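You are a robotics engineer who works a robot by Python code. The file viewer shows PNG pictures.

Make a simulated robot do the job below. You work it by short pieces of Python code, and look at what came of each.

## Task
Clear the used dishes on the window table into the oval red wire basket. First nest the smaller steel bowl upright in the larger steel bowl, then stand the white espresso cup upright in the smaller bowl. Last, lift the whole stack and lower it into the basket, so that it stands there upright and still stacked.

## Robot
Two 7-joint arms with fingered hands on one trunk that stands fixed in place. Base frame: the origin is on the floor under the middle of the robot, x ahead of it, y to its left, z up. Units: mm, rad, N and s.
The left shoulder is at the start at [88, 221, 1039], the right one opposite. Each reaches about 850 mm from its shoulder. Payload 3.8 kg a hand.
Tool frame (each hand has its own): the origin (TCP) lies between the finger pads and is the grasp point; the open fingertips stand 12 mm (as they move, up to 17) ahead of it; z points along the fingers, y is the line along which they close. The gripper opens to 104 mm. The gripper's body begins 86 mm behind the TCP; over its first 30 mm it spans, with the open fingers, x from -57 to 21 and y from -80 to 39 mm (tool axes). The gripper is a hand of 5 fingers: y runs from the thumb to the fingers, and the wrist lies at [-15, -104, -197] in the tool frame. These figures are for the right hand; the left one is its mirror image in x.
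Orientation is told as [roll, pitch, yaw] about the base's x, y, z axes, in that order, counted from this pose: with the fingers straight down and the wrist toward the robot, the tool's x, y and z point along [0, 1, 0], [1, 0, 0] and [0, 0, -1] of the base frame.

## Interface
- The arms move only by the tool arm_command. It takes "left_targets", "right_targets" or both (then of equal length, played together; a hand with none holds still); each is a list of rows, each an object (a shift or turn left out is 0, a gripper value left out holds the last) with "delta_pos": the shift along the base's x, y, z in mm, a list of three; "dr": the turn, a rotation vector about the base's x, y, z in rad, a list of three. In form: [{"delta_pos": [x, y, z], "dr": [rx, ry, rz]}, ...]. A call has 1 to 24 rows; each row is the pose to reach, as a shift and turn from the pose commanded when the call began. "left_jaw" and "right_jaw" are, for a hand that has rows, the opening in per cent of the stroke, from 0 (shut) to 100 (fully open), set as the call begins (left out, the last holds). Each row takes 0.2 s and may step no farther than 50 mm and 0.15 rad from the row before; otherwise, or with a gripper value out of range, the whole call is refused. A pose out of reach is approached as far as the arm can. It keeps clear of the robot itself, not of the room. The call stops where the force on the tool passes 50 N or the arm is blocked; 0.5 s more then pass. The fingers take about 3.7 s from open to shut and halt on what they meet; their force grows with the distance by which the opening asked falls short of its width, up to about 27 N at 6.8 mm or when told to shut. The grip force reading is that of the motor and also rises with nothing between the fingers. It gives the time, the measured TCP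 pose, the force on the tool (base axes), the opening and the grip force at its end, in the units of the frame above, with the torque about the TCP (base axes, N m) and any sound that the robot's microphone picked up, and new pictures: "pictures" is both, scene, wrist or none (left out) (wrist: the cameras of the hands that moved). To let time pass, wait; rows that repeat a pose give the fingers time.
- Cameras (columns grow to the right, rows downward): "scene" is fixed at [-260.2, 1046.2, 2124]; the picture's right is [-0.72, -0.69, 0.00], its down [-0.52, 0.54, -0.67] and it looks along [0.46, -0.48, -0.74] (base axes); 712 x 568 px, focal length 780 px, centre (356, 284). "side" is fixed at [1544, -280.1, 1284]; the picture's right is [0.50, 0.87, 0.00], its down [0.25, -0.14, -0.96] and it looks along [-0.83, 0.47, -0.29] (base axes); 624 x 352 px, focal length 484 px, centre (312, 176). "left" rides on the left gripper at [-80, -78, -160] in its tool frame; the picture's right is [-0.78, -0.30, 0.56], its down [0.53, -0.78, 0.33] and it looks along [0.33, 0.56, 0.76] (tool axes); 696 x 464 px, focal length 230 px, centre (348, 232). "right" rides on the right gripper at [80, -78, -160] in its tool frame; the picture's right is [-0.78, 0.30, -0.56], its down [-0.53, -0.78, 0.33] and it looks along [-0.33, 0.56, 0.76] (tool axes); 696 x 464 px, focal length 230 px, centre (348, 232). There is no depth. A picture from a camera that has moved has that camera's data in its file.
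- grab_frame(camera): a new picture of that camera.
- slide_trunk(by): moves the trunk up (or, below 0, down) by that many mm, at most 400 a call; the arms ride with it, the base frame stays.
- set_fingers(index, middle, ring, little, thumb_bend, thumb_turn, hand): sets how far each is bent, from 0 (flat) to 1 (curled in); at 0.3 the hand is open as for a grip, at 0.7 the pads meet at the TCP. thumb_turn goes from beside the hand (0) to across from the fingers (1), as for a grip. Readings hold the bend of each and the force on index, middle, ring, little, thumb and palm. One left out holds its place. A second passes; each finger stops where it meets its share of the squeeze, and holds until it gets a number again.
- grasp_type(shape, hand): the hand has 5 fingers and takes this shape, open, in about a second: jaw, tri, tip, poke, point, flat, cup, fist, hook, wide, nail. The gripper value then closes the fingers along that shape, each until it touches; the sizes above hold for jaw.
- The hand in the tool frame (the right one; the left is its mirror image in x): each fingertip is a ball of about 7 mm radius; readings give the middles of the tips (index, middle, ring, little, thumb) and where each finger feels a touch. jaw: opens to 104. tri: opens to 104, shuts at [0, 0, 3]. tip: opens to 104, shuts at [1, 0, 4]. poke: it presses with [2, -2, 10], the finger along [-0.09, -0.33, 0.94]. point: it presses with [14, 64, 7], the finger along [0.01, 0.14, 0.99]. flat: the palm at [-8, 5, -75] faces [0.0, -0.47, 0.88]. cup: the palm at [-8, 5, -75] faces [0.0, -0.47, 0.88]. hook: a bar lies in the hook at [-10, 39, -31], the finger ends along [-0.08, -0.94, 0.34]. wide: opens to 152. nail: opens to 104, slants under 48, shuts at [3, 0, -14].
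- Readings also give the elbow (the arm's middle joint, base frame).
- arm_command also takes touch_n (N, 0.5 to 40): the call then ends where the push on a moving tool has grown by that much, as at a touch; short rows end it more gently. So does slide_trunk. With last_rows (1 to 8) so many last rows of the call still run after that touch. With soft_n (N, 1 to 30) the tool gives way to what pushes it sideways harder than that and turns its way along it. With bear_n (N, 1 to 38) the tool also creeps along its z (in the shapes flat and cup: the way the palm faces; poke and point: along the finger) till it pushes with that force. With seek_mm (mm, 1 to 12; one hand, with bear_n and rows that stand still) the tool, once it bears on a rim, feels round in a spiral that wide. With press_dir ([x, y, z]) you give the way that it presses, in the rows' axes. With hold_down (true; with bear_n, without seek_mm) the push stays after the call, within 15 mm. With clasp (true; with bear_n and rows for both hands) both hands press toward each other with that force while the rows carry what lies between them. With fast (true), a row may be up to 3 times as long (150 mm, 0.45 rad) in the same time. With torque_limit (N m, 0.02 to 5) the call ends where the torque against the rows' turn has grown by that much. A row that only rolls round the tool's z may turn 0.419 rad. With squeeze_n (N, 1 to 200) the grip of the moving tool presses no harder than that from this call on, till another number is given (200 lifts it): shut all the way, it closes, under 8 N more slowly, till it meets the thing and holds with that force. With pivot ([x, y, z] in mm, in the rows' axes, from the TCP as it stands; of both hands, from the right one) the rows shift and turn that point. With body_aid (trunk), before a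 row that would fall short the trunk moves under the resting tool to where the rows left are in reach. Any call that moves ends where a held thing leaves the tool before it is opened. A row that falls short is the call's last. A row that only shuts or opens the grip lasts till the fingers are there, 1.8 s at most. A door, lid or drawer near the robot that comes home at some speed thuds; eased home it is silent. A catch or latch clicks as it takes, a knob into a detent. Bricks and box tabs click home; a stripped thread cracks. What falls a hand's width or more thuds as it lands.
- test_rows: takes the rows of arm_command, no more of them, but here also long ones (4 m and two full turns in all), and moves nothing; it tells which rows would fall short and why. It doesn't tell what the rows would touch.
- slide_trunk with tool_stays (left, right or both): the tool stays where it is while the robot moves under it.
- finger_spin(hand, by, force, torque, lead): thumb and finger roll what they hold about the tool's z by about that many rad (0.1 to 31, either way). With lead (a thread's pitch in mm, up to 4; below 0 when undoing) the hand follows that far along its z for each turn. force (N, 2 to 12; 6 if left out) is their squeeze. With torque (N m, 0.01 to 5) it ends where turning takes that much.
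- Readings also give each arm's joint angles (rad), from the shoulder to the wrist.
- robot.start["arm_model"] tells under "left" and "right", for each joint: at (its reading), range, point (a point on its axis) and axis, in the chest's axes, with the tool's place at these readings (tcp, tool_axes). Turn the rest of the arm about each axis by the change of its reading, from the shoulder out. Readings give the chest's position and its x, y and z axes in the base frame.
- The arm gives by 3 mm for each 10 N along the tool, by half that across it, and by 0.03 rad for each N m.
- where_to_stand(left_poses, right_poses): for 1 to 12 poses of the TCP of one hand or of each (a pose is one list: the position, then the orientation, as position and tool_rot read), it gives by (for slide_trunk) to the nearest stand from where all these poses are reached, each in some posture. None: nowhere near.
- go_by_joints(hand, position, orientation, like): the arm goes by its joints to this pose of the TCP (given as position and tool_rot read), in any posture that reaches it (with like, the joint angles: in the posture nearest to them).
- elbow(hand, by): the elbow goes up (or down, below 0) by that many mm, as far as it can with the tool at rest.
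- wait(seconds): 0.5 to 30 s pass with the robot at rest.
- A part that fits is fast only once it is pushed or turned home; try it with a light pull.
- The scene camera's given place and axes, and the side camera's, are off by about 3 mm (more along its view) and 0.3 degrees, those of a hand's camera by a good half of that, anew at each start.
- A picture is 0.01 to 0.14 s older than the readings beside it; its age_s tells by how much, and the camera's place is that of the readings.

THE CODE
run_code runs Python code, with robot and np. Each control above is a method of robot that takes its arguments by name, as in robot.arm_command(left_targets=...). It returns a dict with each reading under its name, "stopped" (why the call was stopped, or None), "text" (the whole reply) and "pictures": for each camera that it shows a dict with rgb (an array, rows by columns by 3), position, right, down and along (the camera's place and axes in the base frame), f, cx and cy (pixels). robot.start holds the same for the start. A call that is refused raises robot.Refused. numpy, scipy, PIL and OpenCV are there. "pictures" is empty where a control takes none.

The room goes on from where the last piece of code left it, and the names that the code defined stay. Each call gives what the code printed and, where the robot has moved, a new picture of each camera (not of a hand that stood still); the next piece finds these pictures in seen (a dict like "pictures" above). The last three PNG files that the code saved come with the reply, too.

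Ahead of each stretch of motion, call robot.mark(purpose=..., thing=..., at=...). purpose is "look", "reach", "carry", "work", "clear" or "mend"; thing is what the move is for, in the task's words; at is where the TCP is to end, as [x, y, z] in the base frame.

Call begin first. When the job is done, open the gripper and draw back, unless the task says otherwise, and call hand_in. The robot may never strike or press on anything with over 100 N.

Request:
begin()

```text
The code runs in /workdir/runs/start0.
t: 0.0
left_position: [410.6, 432.4, 1040.3]
left_tool_rot: [-0.001, -0.001, -0.001]
left_contact_force: [0.2, 0.4, -1.6]
left_torque: [0.0, 0.01, 0.01]
left_gripper_width: 103.7
left_finger_force: 0.1
left_shape: jaw
left_bend: [0.3, 0.3, 0.3, 0.3, 0.3, 0.97]
left_finger forces: [0.0, 0.0, 0.0, 0.1, 0.1, 0.0]
left_fingertips: [[-6.2, 58.2, 3.1], [11.2, 59.1, 4.4], [28.5, 59.9, 0.7], [43.3, 57.1, -18.7], [0.1, -58.9, 1.8]]
left_joint angles: [0.41, 1.265, 0.754, 2.058, 1.429, -1.887, 0.281]
left_elbow: [120.8, 506.3, 972.5]
right_position: [497.6, 75.9, 1052.1]
right_tool_rot: [0.001, -0.001, -0.002]
right_contact_force: [-0.3, 0.2, -0.2]
right_torque: [0.0, 0.01, -0.01]
right_gripper_width: 103.8
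right_finger_force: 0.0
right_shape: jaw
right_bend: [0.3, 0.3, 0.3, 0.3, 0.3, 0.97]
right_finger forces: [0.0, 0.0, 0.0, 0.0, 0.1, 0.0]
right_fingertips: [[5.6, 58.0, 2.2], [-10.5, 59.3, 4.3], [-27.9, 58.7, 0.5], [-42.8, 57.1, -19.2], [-0.6, -58.8, 2.1]]
right_joint angles: [2.295, 0.218, -1.405, 1.648, -1.756, 1.705, -1.74]
right_elbow: [348.2, -254.7, 1169.3]
trunk travel left (down, up): [-130.0, 326.0]
chest position: [49.2, -0.0, 1048.8]
chest axes: [[0.9618, 0.0001, -0.2737], [-0.0002, 1.0, -0.0001], [0.2737, 0.0002, 0.9618]]
at 0 s; pictures: scene, right, left, side
```

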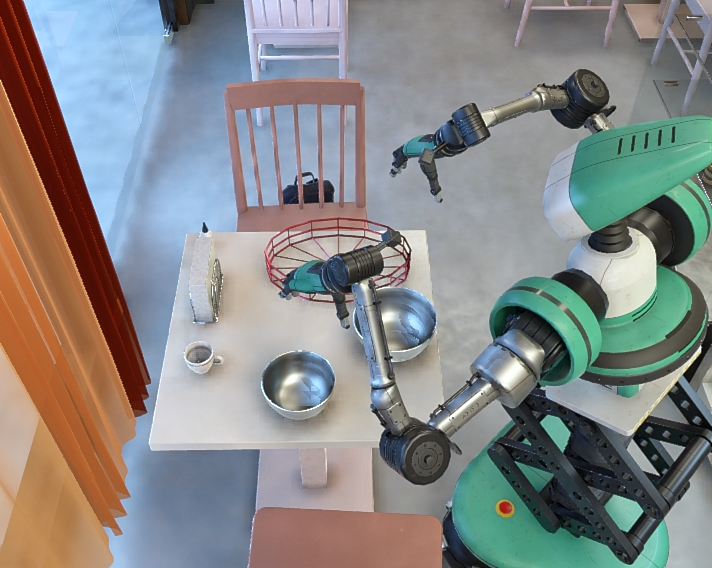

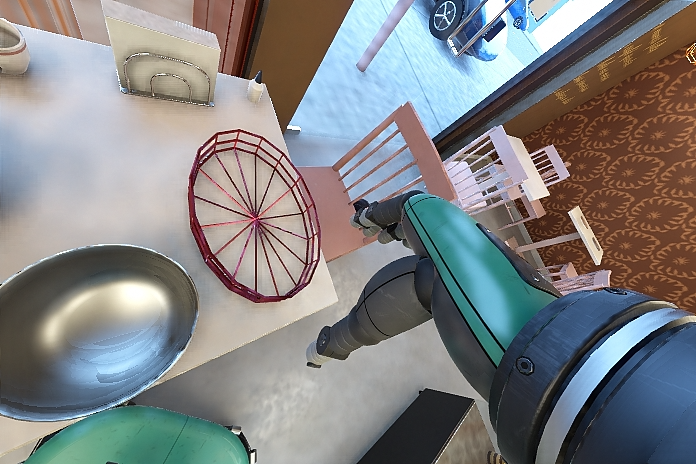

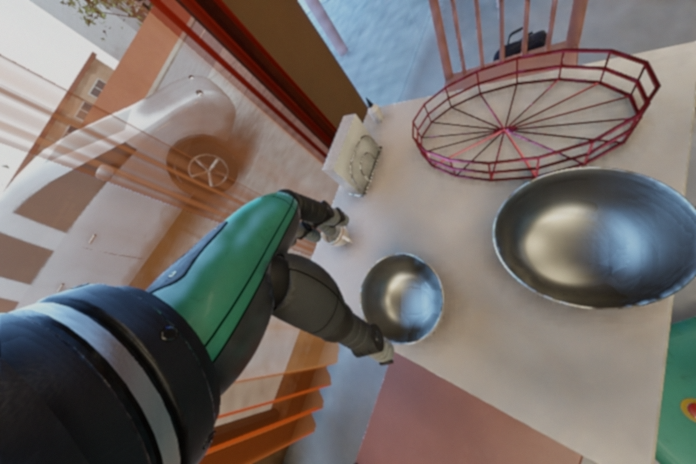

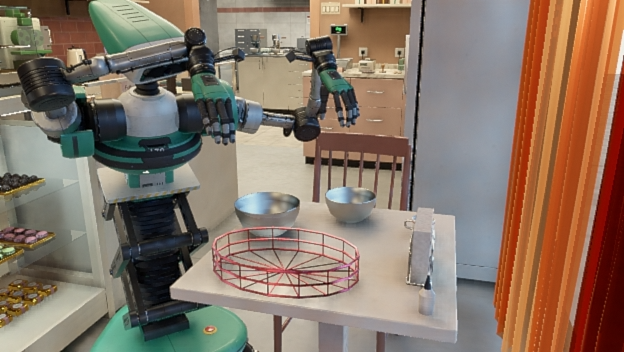

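```python
from PIL import Image
import json, os
S=robot.start
print(S.keys())
for k,p in S['pictures'].items():
    print(k,{a:(np.round(b,4).tolist() if a!='rgb' else b.shape) for a,b in p.items()})
print(json.dumps(S['arm_model'],default=lambda o:np.array(o).tolist()))
P0=S['pictures']
def crop(p,box,s,name):
    im=Image.fromarray(np.array(p['rgb']).astype(np.uint8)).crop(box)
    im=im.resize((im.width*s,im.height*s),Image.BICUBIC); im.save(name)
crop(P0['scene'],(140,200,460,460),4,'a.png')
crop(P0['side'],(160,170,470,340),4,'b.png')
print(os.getcwd())
```

```text
dict_keys(['stopped', 'text', 't', 'left_position', 'left_tool_rot', 'left_contact_force', 'left_torque', 'left_gripper_width', 'left_finger_force', 'left_shape', 'left_bend', 'left_finger forces', 'left_fingertips', 'left_joint angles', 'left_elbow', 'right_position', 'right_tool_rot', 'right_contact_force', 'right_torque', 'right_gripper_width', 'right_finger_force', 'right_shape', 'right_bend', 'right_finger forces', 'right_fingertips', 'right_joint angles', 'right_elbow', 'trunk travel left (down, up)', 'chest position', 'chest axes', 'pictures', 'arm_model'])
scene {'position': [-260.2, 1046.2, 2124.0], 'right': [-0.7213, -0.6926, 0.0], 'down': [-0.5155, 0.5368, -0.6679], 'along': [0.4626, -0.4818, -0.7442], 'f': 780.3, 'cx': 356.0, 'cy': 284.0, 'age_s': 0.033, 'rgb': (568, 712, 3)}
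right {'position': [419.7, 156.5, 1213.0], 'right': [0.2979, -0.775, 0.5573], 'down': [-0.7767, -0.5362, -0.3305], 'along': [0.555, -0.3344, -0.7617], 'f': 229.9, 'cx': 348.0, 'cy': 232.0, 'age_s': 0.023, 'rgb': (464, 696, 3)}
left {'position': [333.2, 352.3, 1199.9], 'right': [-0.2963, -0.7758, -0.5571], 'down': [-0.7771, 0.535, -0.3316], 'along': [0.5553, 0.3346, -0.7614], 'f': 229.9, 'cx': 348.0, 'cy': 232.0, 'age_s': 0.045, 'rgb': (464, 696, 3)}
side {'position': [1544.0, -280.1, 1284.0], 'right': [0.4959, 0.8684, 0.0], 'down': [0.2536, -0.1448, -0.9564], 'along': [-0.8305, 0.4743, -0.292], 'f': 483.6, 'cx': 312.0, 'cy': 176.0, 'age_s': 0.051, 'rgb': (352, 624, 3)}
{"left": {"at": [0.4105, 1.26449, 0.75433, 2.05705, 1.4303, -1.88618, 0.28047], "range": [[-1.15192, 2.96706], [-0.40143, 2.56563], [-2.56563, 2.56563], [0.03491, 2.51327], [-2.86234, 2.86234], [-2.00713, 2.00713], [-3.00197, 3.00197]], "point": [[39.6, 151.9, 0.2], [39.6, 221.0, 0.2], [50.2, 304.5, -24.0], [86.8, 505.5, -54.1], [127.5, 505.7, 47.0], [195.3, 447.0, 251.2], [239.2, 447.0, 218.0]], "axis": [[0.0, -1.0, -0.0001], [0.9168, 0.0, 0.3993], [-0.1203, -0.9535, 0.2763], [0.9053, -0.2196, -0.3637], [-0.304, 0.2632, -0.9156], [-0.1671, -0.9609, -0.2208], [-0.7974, 0.0, 0.6035]], "slides": [false, false, false, false, false, false, false], "tcp": [349.7, 432.0, 90.1], "tool_axes": [[0.0001, 1.0, 0.0001], [0.9618, -0.0001, 0.2737], [0.2737, 0.0001, -0.9618]]}, "right": {"at": [2.29528, 0.21869, -1.40569, 1.64794, -1.7558, 1.70484, -1.74079], "range": [[-1.15192, 2.96706], [-0.40143, 2.56563], [-2.56563, 2.56563], [0.03491, 2.51327], [-2.86234, 2.86234], [-2.00713, 2.00713], [-3.00197, 3.00197]], "point": [[39.6, -152.2, 0.2], [39.6, -221.2, 0.2], [103.7, -240.3, 56.9], [254.6, -256.2, 197.0], [275.7, -157.9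, 239.2], [274.5, 60.0, 287.0], [318.4, 60.0, 253.8]], "axis": [[0.0, -1.0, -0.0001], [0.663, 0.0001, -0.7486], [0.7308, -0.2171, 0.6472], [-0.6807, -0.1606, 0.7148], [-0.0053, 0.9767, 0.2144], [-0.5948, 0.1693, -0.7858], [0.7973, -0.0001, -0.6036]], "slides": [false, false, false, false, false, false, false], "tcp": [428.9, 75.0, 125.8], "tool_axes": [[0.0002, 1.0, 0.0001], [0.9619, -0.0002, 0.2735], [0.2735, 0.0, -0.9619]]}}
/workdir/runs/start0
at 0 s; pictures: a.png, b.png
```

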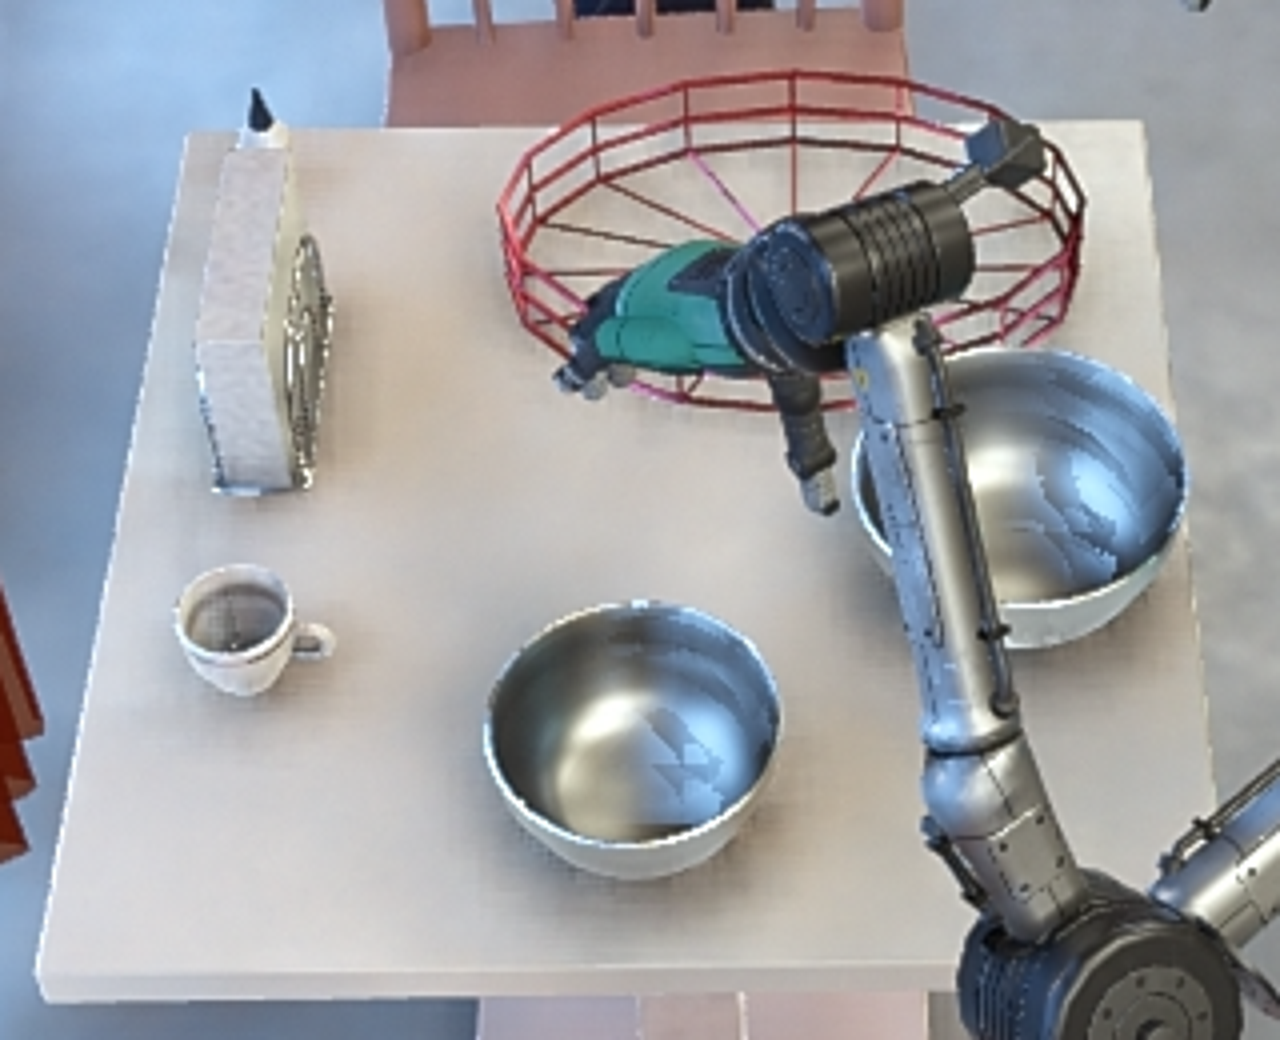

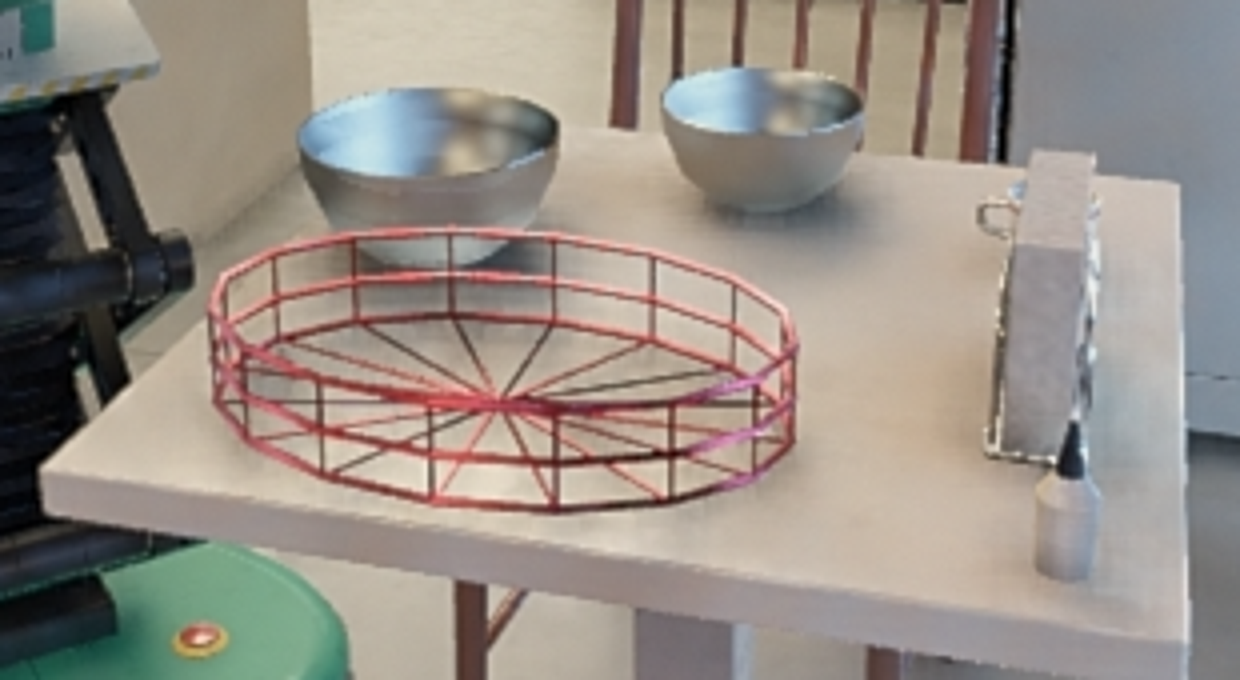

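```python
def ray(p,u,v):
    d=np.array(p['along'])+np.array(p['right'])*(u-p['cx'])/p['f']+np.array(p['down'])*(v-p['cy'])/p['f']
    return np.array(p['position'],float),d/np.linalg.norm(d)
def proj(p,X):
    X=np.atleast_2d(X)-np.array(p['position'])
    z=X@np.array(p['along'])
    return np.stack([p['cx']+p['f']*(X@np.array(p['right']))/z,p['cy']+p['f']*(X@np.array(p['down']))/z],1)
def tri(obs):
    A=np.zeros((3,3));b=np.zeros(3)
    for p,u,v in obs:
        o,d=ray(p,u,v);M=np.eye(3)-np.outer(d,d);A+=M;b+=M@o
    X=np.linalg.solve(A,b)
    return X,[np.round(proj(p,X)[0]-[u,v],1).tolist() for p,u,v in obs]
def onz(p,u,v,z):
    o,d=ray(p,u,v);return o+d*(z-o[2])/d[2]
sc,sd,L0,R0=P0['scene'],P0['side'],P0['left'],P0['right']
A=lambda x,y:(sc,140+x/4,200+y/4)
B=lambda x,y:(sd,160+x/4,170+y/4)
print('corner near robot right',tri([A(1143,122),B(42,468)]))
print('corner far right',tri([A(187,134),B(1188,642)]))
print('corner far left',tri([A(37,968),B(1180,184)]))
print('bottle tip',tri([A(255,89),B(1076,420)]))
print('basket center',tri([B(500,402),(R0,256,219),(L0,505,130)]))
crop(R0,(0,0,348,464),3,'a.png')
crop(L0,(300,30,696,380),3,'b.png')
```

```text
corner near robot right (array([590.33800686, -88.57573032, 754.31868313]), [[-1.1, 0.6], [-1.4, -0.5]])
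corner far right (array([1012.82768844,  330.19563053,  755.21462683]), [[0.5, -0.0], [0.7, -0.0]])
corner far left (array([595.53946699, 750.03726291, 752.92049461]), [[0.5, -0.0], [0.3, -0.1]])
bottle tip (array([939.48046595, 321.18424349, 836.2044877 ]), [[0.1, -0.0], [0.1, -0.0]])
basket center (array([647.43573327, 159.27639912, 753.41449045]), [[-0.5, -0.0], [-0.1, 0.2], [-0.9, 0.1]])
at 0 s; pictures: a.png, b.png
```

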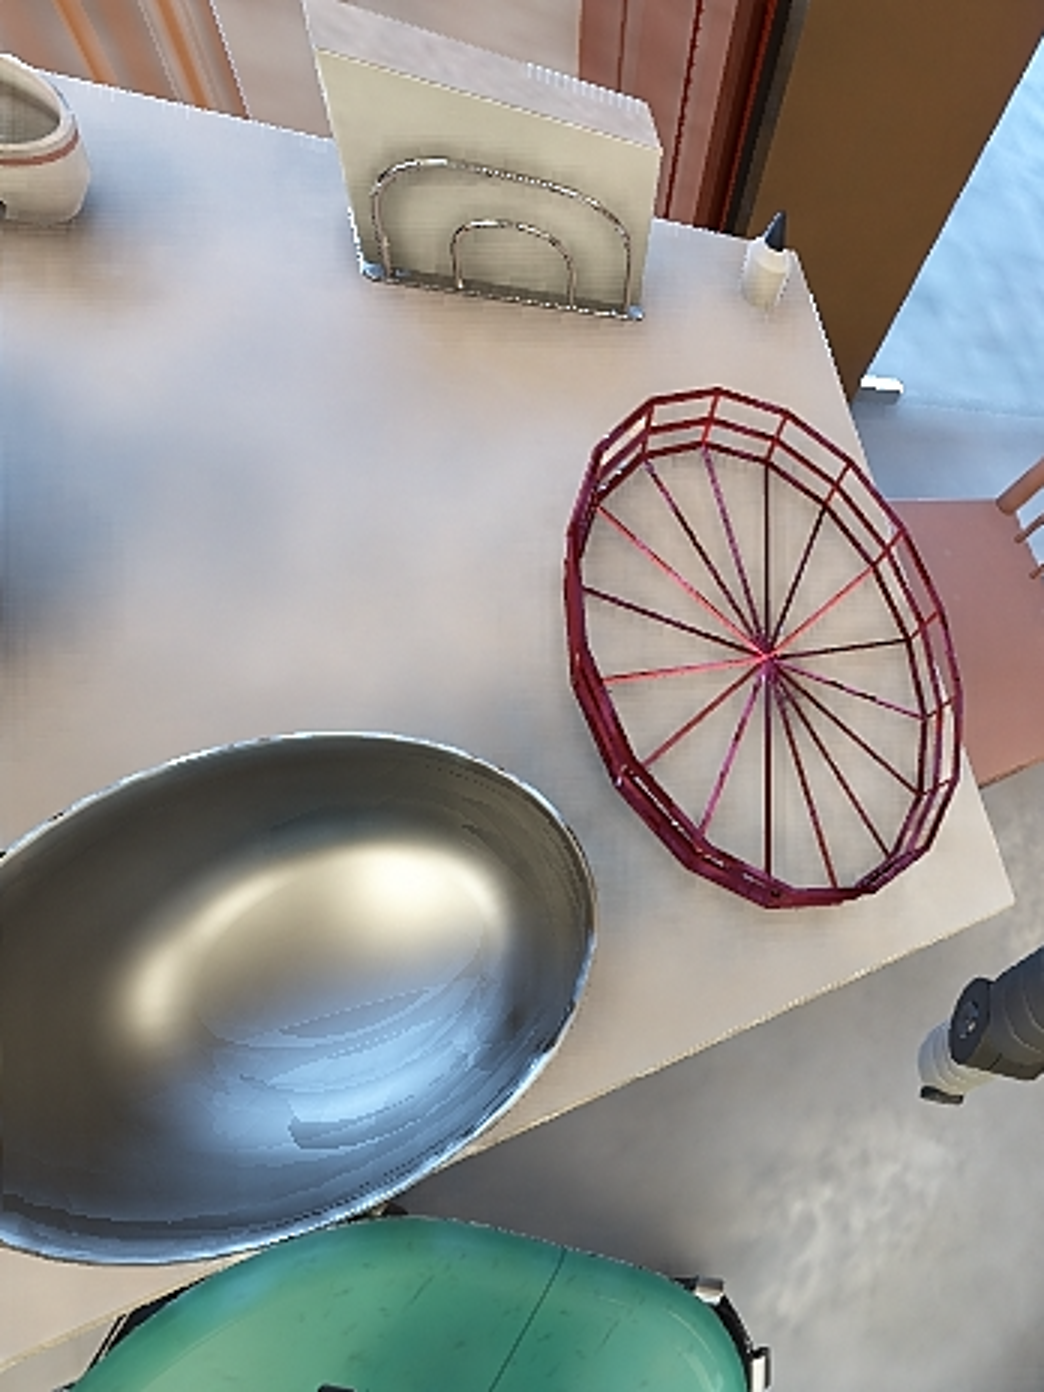

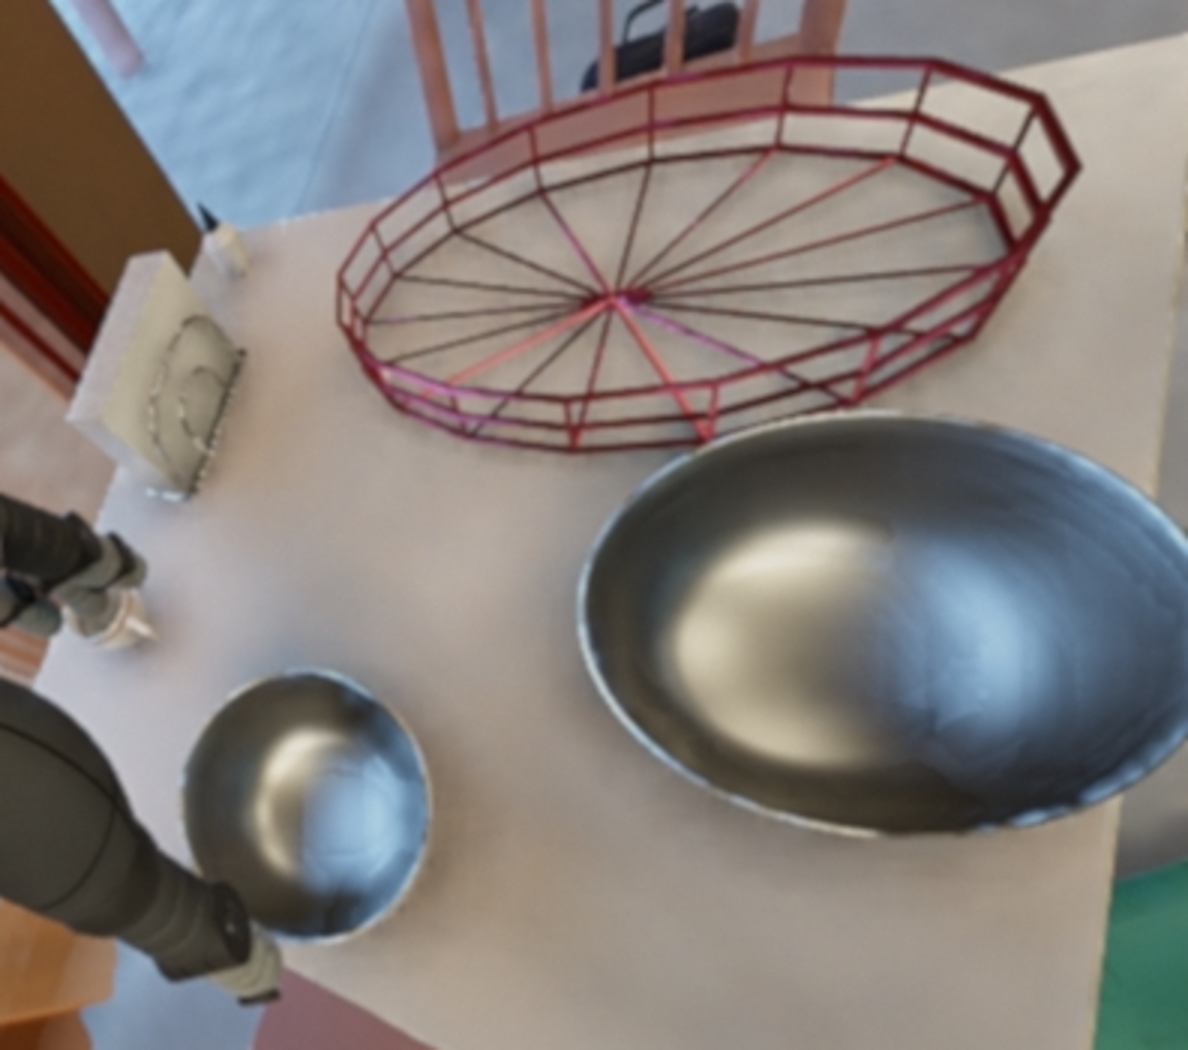

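```python
from scipy.optimize import least_squares
Rr=lambda x,y:(R0,x/3,y/3)
Ll=lambda x,y:(L0,300+x/3,30+y/3)
def circ(c,n=720):
    t=np.linspace(0,2*np.pi,n);return np.stack([c[0]+c[3]*np.cos(t),c[1]+c[3]*np.sin(t),c[2]+0*t],1)
def fitc(obs,c0):
    def res(c):
        C=circ(c,3000);cache={};r=[]
        for p,u,v in obs:
            if id(p) not in cache: cache[id(p)]=proj(p,C)
            d=np.linalg.norm(cache[id(p)]-[u,v],axis=1).min()
            X=onz(p,u,v,c[2]);s=np.sign(np.hypot(X[0]-c[0],X[1]-c[1])-c[3])
            r.append(d*s)
        return r
    s=least_squares(res,c0,diff_step=1e-4);return s.x,np.round(s.fun,1)
big=[A(1030,347),A(1100,360),A(1160,405),A(1188,475),A(1160,548),A(1100,593),A(1030,607),A(852,475),A(870,530),
     B(298,138),B(560,128),B(430,88),B(430,179),B(350,168),B(510,165),B(350,98),B(510,97),
     Rr(340,732),Rr(500,770),Rr(597,920),Rr(550,1060),Rr(400,1196),Rr(150,1264),Rr(150,778),
     Ll(577,610),Ll(640,490),Ll(870,411),Ll(1100,480),Ll(900,836),Ll(700,786),Ll(1120,793)]
cb,r=fitc(big,[450,250,830,90]);print(cb,r)
sm=[A(640,601),A(484,725),A(783,715),A(630,847),A(530,640),A(740,640),A(530,808),A(735,806),
    B(661,100),B(866,105),B(760,68),B(765,136),
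    Ll(305,668),Ll(432,805),Ll(320,942),Ll(182,800),Ll(400,722),Ll(220,706)]
cs,r=fitc(sm,[450,450,830,70]);print(cs,r)
cup=[A(175,612),A(296,608),A(238,563),A(234,659),Rr(75,120),Rr(40,148),Rr(8,55),Rr(50,82)]
cc,r=fitc(cup,[620,600,810,30]);print(cc,r)
import cv2
def overlay(p,curves,box,s,name):
    im=Image.fromarray(np.array(p['rgb']).astype(np.uint8)).crop(box)
    im=np.array(im.resize((im.width*s,im.height*s),Image.BICUBIC))
    for C in curves:
        q=(proj(p,C)-box[:2])*s
        for x,y in q: 
            if abs(x)<5000 and abs(y)<5000: cv2.circle(im,(int(x),int(y)),1,(0,255,0),-1)
    Image.fromarray(im).save(name)
overlay(sc,[circ(c,60) for c in (cb,cs,cc)],(170,325,240,390),14,'a.png')
overlay(sd,[circ(c,60) for c in (cb,cs,cc)],(225,175,445,250),7,'b.png')
overlay(R0,[circ(c,60) for c in (cb,cs,cc)],(0,0,80,100),10,'c.png')
```

```text
[404.89293802 227.88342455 832.88453453  88.65200407] [ 3.7  3.9  2.  -1.  -4.1 -3.9 -3.4  2.4  0.1 -0.5  1.  -1.1  1.6  0.3
  1.3 -0.9 -1.3  0.4 -0.8 -0.6  0.5  2.2  1.5 -1.7  0.7 -0.7 -0.3 -4.5
  0.1  1.7  1.2]
[444.93650596 473.71819357 824.88848848  73.7269415 ] [ 2.3  2.6 -1.  -1.5  3.  -0.4 -1.4 -2.9 -0.4  1.5 -1.2  1.6 -2.1  1.7
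  3.4 -1.6 -1.5 -2.9]
[ 976.77404132  379.06710218  791.84735266 -352.35094131] [ 2.5  3.  11.6 11.6  6.4  8.4  3.3  5.6]
at 0 s; pictures: a.png, b.png, c.png
```

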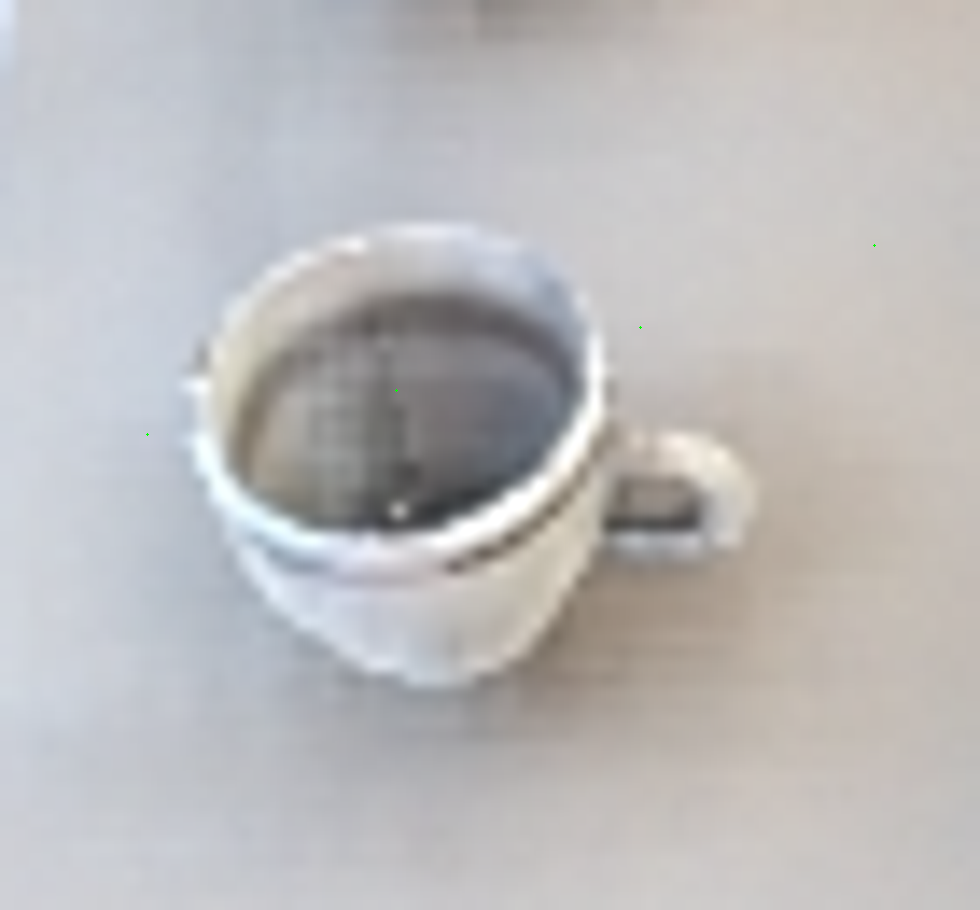

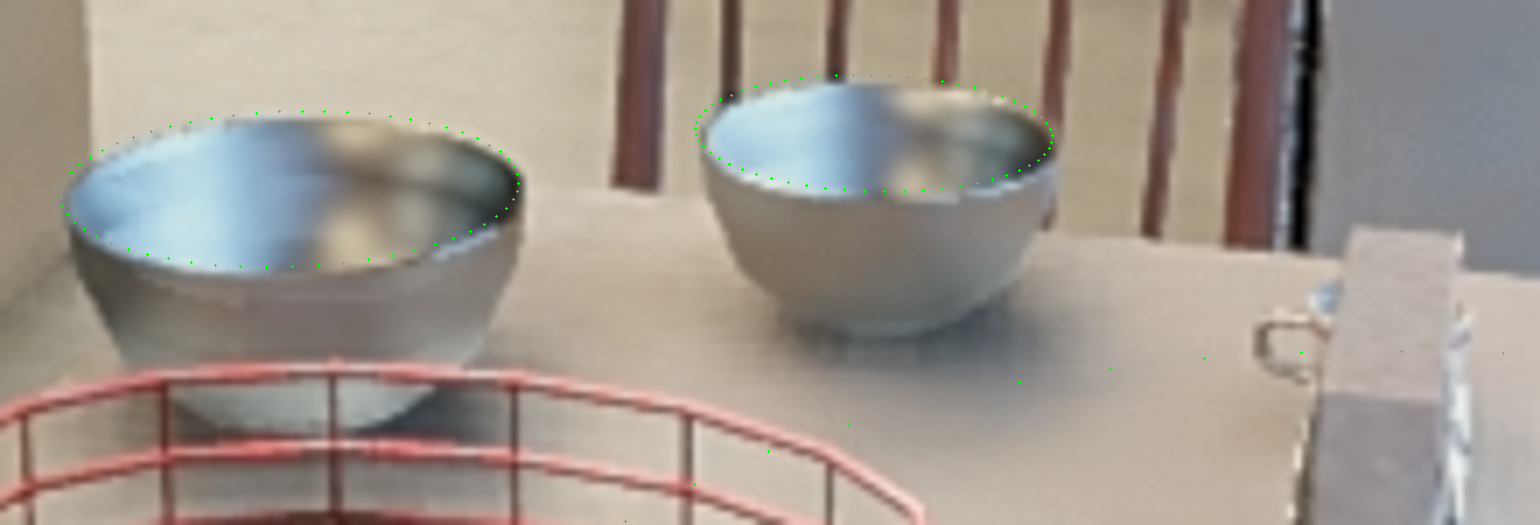

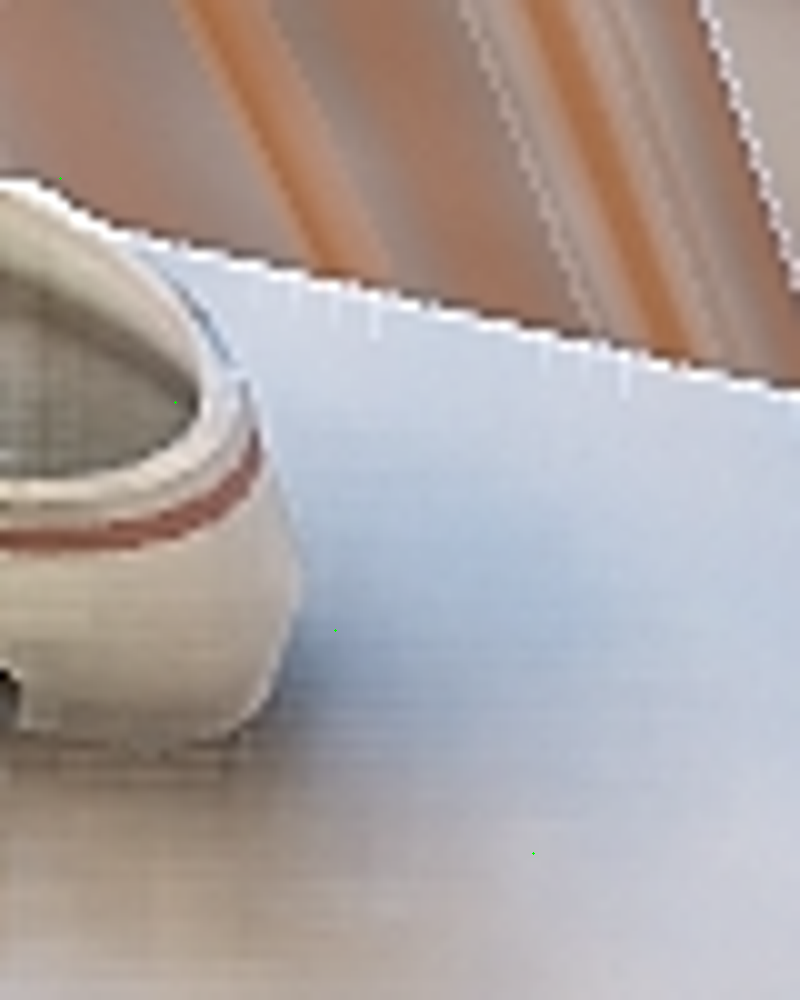

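```python
def fitc(obs,c0,fixz=None):
    def res(c):
        r=[]
        z=c[2] if fixz is None else fixz
        for p,u,v in obs:
            f=lambda u,v:(lambda X:np.hypot(X[0]-c[0],X[1]-c[1])-c[3])(onz(p,u,v,z))
            f0=f(u,v);g=np.hypot(f(u+.1,v)-f0,f(u,v+.1)-f0)/.1
            r.append(f0/g)
        if fixz is not None:r.append(c[2]-fixz)
        return r
    s=least_squares(res,c0);return s.x,np.round(s.fun,1)
cb,r=fitc(big,[405,228,830,90]);print(cb,r)
cs,r=fitc(sm,[445,473,825,73]);print(cs,r)
cup=[(sc,170+x/14,325+y/14) for x,y in [(192,420),(608,370),(430,222),(370,560),(260,280),(560,275),(245,515),(540,500)]]+[(R0,x/10,y/10) for x,y in [(20,178),(130,245),(210,340),(228,410),(170,475),(60,500)]]
x0=onz(sc,199,353,810);print(x0)
cc,r=fitc(cup,[x0[0],x0[1],810,30]);print(cc,r)
for nm,o,c in(('big',big,cb),('sm',sm,cs),('cup',cup,cc)):
    for k,p in P0.items():
        oo=[a for a in o if a[0] is p]
        if len(oo)>3: print(nm,k,np.round(fitc(oo,c,c[2])[0],1))
overlay(sc,[circ(c,60) for c in (cb,cs,cc)],(170,275,450,430),5,'a.png')
overlay(sd,[circ(c,60) for c in (cb,cs,cc)],(225,175,445,250),7,'b.png')
overlay(L0,[circ(c,60) for c in (cb,cs,cc)],(290,180,470,360),6,'c.png')
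```

```text
[404.92780574 227.87432073 832.81887469  88.64786306] [ 3.8  3.9  2.1 -1.  -4.1 -3.9 -3.4  2.4  0.1 -0.5  1.  -1.1  1.6  0.3
  1.3 -0.9 -1.3  0.4 -0.8 -0.6  0.5  2.3  1.6 -1.7  0.7 -0.7 -0.3 -4.4
  0.1  1.7  1.2]
[444.83602233 473.66258384 824.97295463  73.70033629] [ 2.3  2.7 -1.  -1.5  3.  -0.4 -1.4 -3.  -0.4  1.5 -1.3  1.7 -2.1  1.7
  3.3 -1.6 -1.5 -2.9]
[659.37427483 563.66581877 810.        ]
[653.27460079 564.23794188 809.18262789  29.28471031] [ 2.9 -1.   3.1 -1.2  3.8  1.   0.6 -2.3 -1.2 -1.6 -2.7 -0.8  1.4  2.2]
big scene [415.2 222.2 832.8  90.1]
big right [403.8 227.2 832.8  88.8]
big left [404.  230.1 832.8  88.2]
big side [413.8 226.2 832.8  88. ]
sm scene [451.3 472.7 825.   74. ]
sm left [439.5 473.5 825.   73. ]
sm side [457.1 469.2 825.   73.5]
cup scene [661.1 563.7 809.2  31. ]
cup right [647.8 565.1 809.2  32.1]
at 0 s; pictures: a.png, b.png, c.png
```

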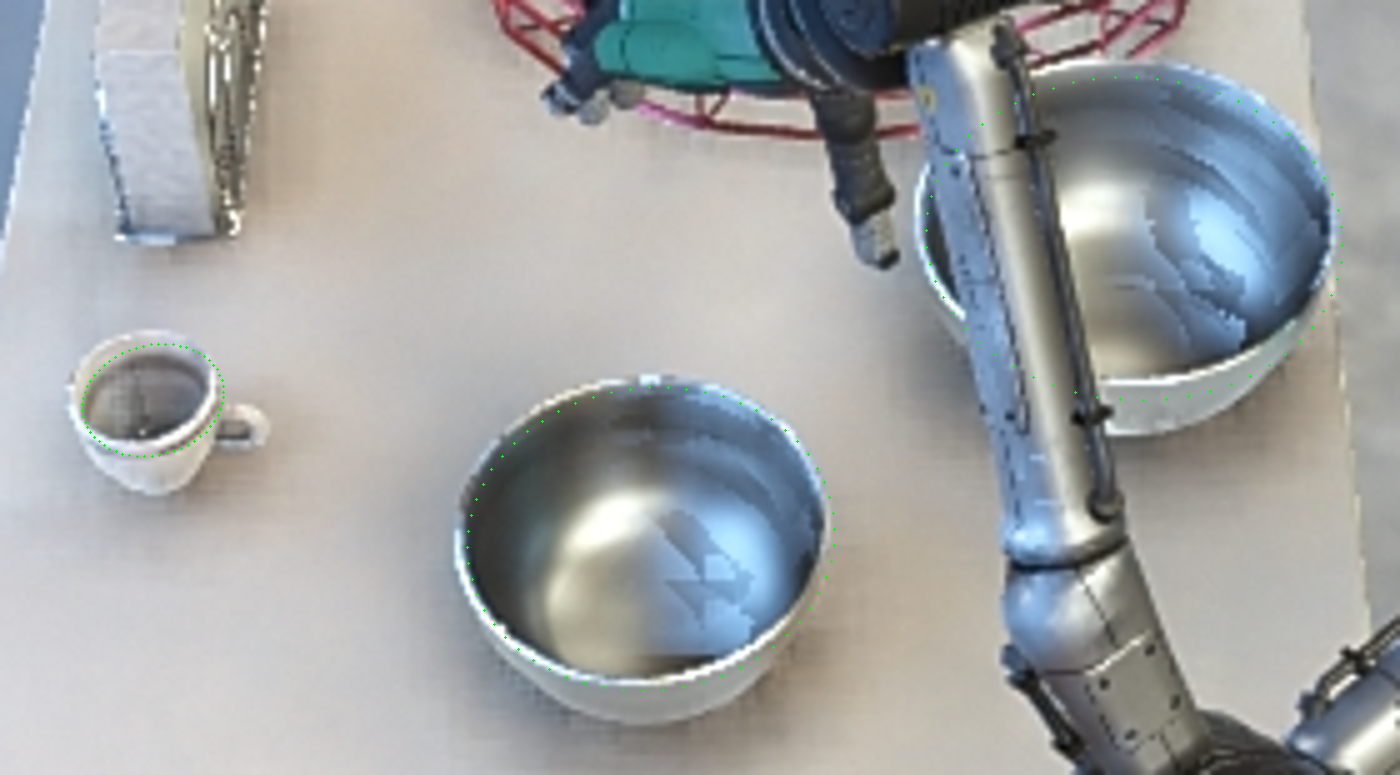

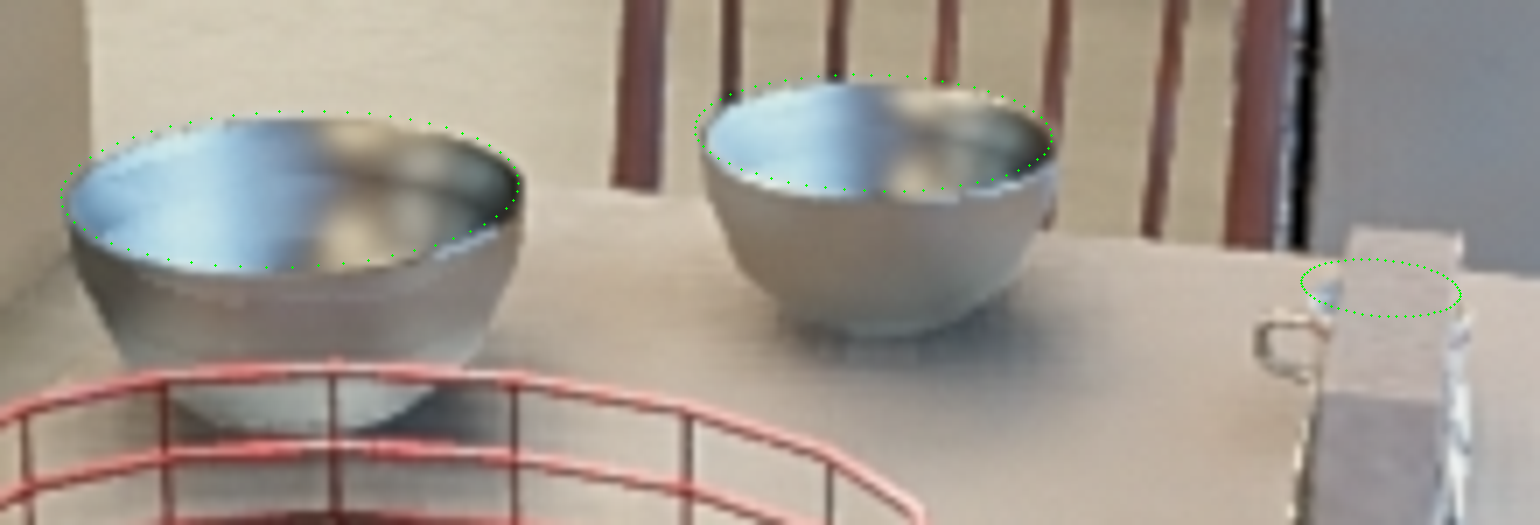

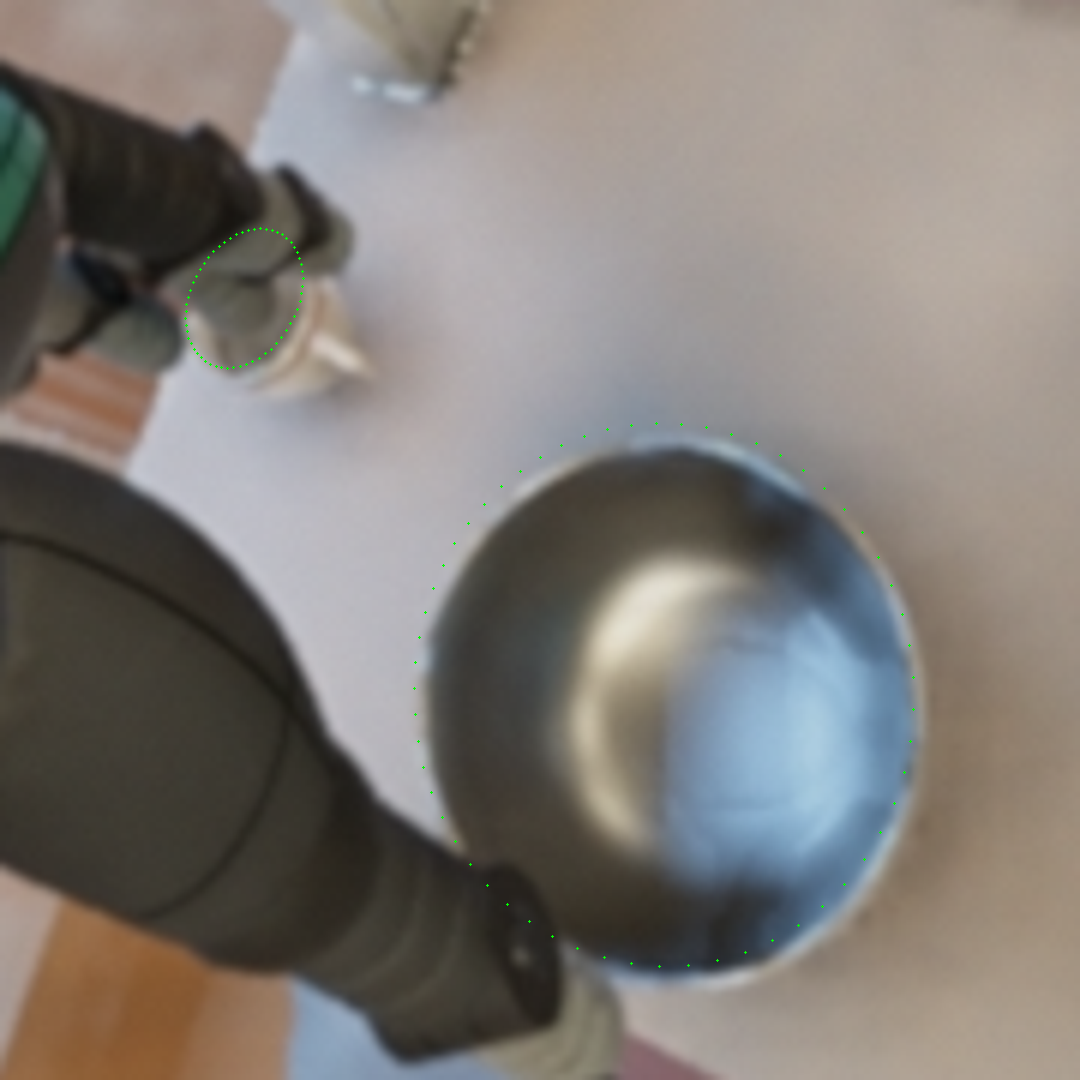

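```python
from scipy.spatial.transform import Rotation as Rot
R_ref=np.array([[0,1,0],[1,0,0],[0,0,-1]],float).T
def Rtool(rpy): return Rot.from_euler('xyz',rpy).as_matrix()@R_ref
def rpy_of(R): return Rot.from_matrix(R@R_ref.T).as_euler('xyz')
def tips(S,h): return np.array(S[h+'_position'])+np.array(S[h+'_fingertips'])@Rtool(S[h+'_tool_rot']).T
tl,tr=tips(S,'left'),tips(S,'right')
print(tl,tr)
def ov(p,curves,box,s,rad=2):
    im=Image.fromarray(np.array(p['rgb']).astype(np.uint8)).crop(box)
    im=np.array(im.resize((im.width*s,im.height*s),Image.BICUBIC))
    for C in curves:
        q=(proj(p,C)-box[:2])*s
        for x,y in q: 
            if abs(x)<5000 and abs(y)<5000: cv2.circle(im,(int(x),int(y)),rad,(0,255,0),-1)
    return im
Image.fromarray(np.hstack([ov(sc,[tl],(270,265,360,340),8),ov(sc,[tr],(375,140,465,215),8)])).save('a.png')
Image.fromarray(ov(sd,[tl,tr],(190,85,370,155),8)).save('b.png')
Image.fromarray(np.hstack([ov(L0,[tl],(290,190,410,380),5),ov(R0,[tr],(290,190,410,380),5)])).save('c.png')
```

```text
[[ 468.7968325   426.13870315 1037.26440309]
 [ 469.71554769  443.53648443 1035.9479044 ]
 [ 470.52916788  460.83937081 1039.63140071]
 [ 467.72460489  475.66157538 1059.01378132]
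 [ 351.7019572   432.55709806 1038.44100181]] [[ 555.61325378   81.38618174 1049.96360219]
 [ 556.88317086   65.28571776 1047.8488043 ]
 [ 556.24458221   47.88316883 1051.63080051]
 [ 554.5950618    32.96674549 1071.31428082]
 [ 438.8010518    75.41969716 1049.94060211]]
at 0 s; pictures: a.png, b.png, c.png
```

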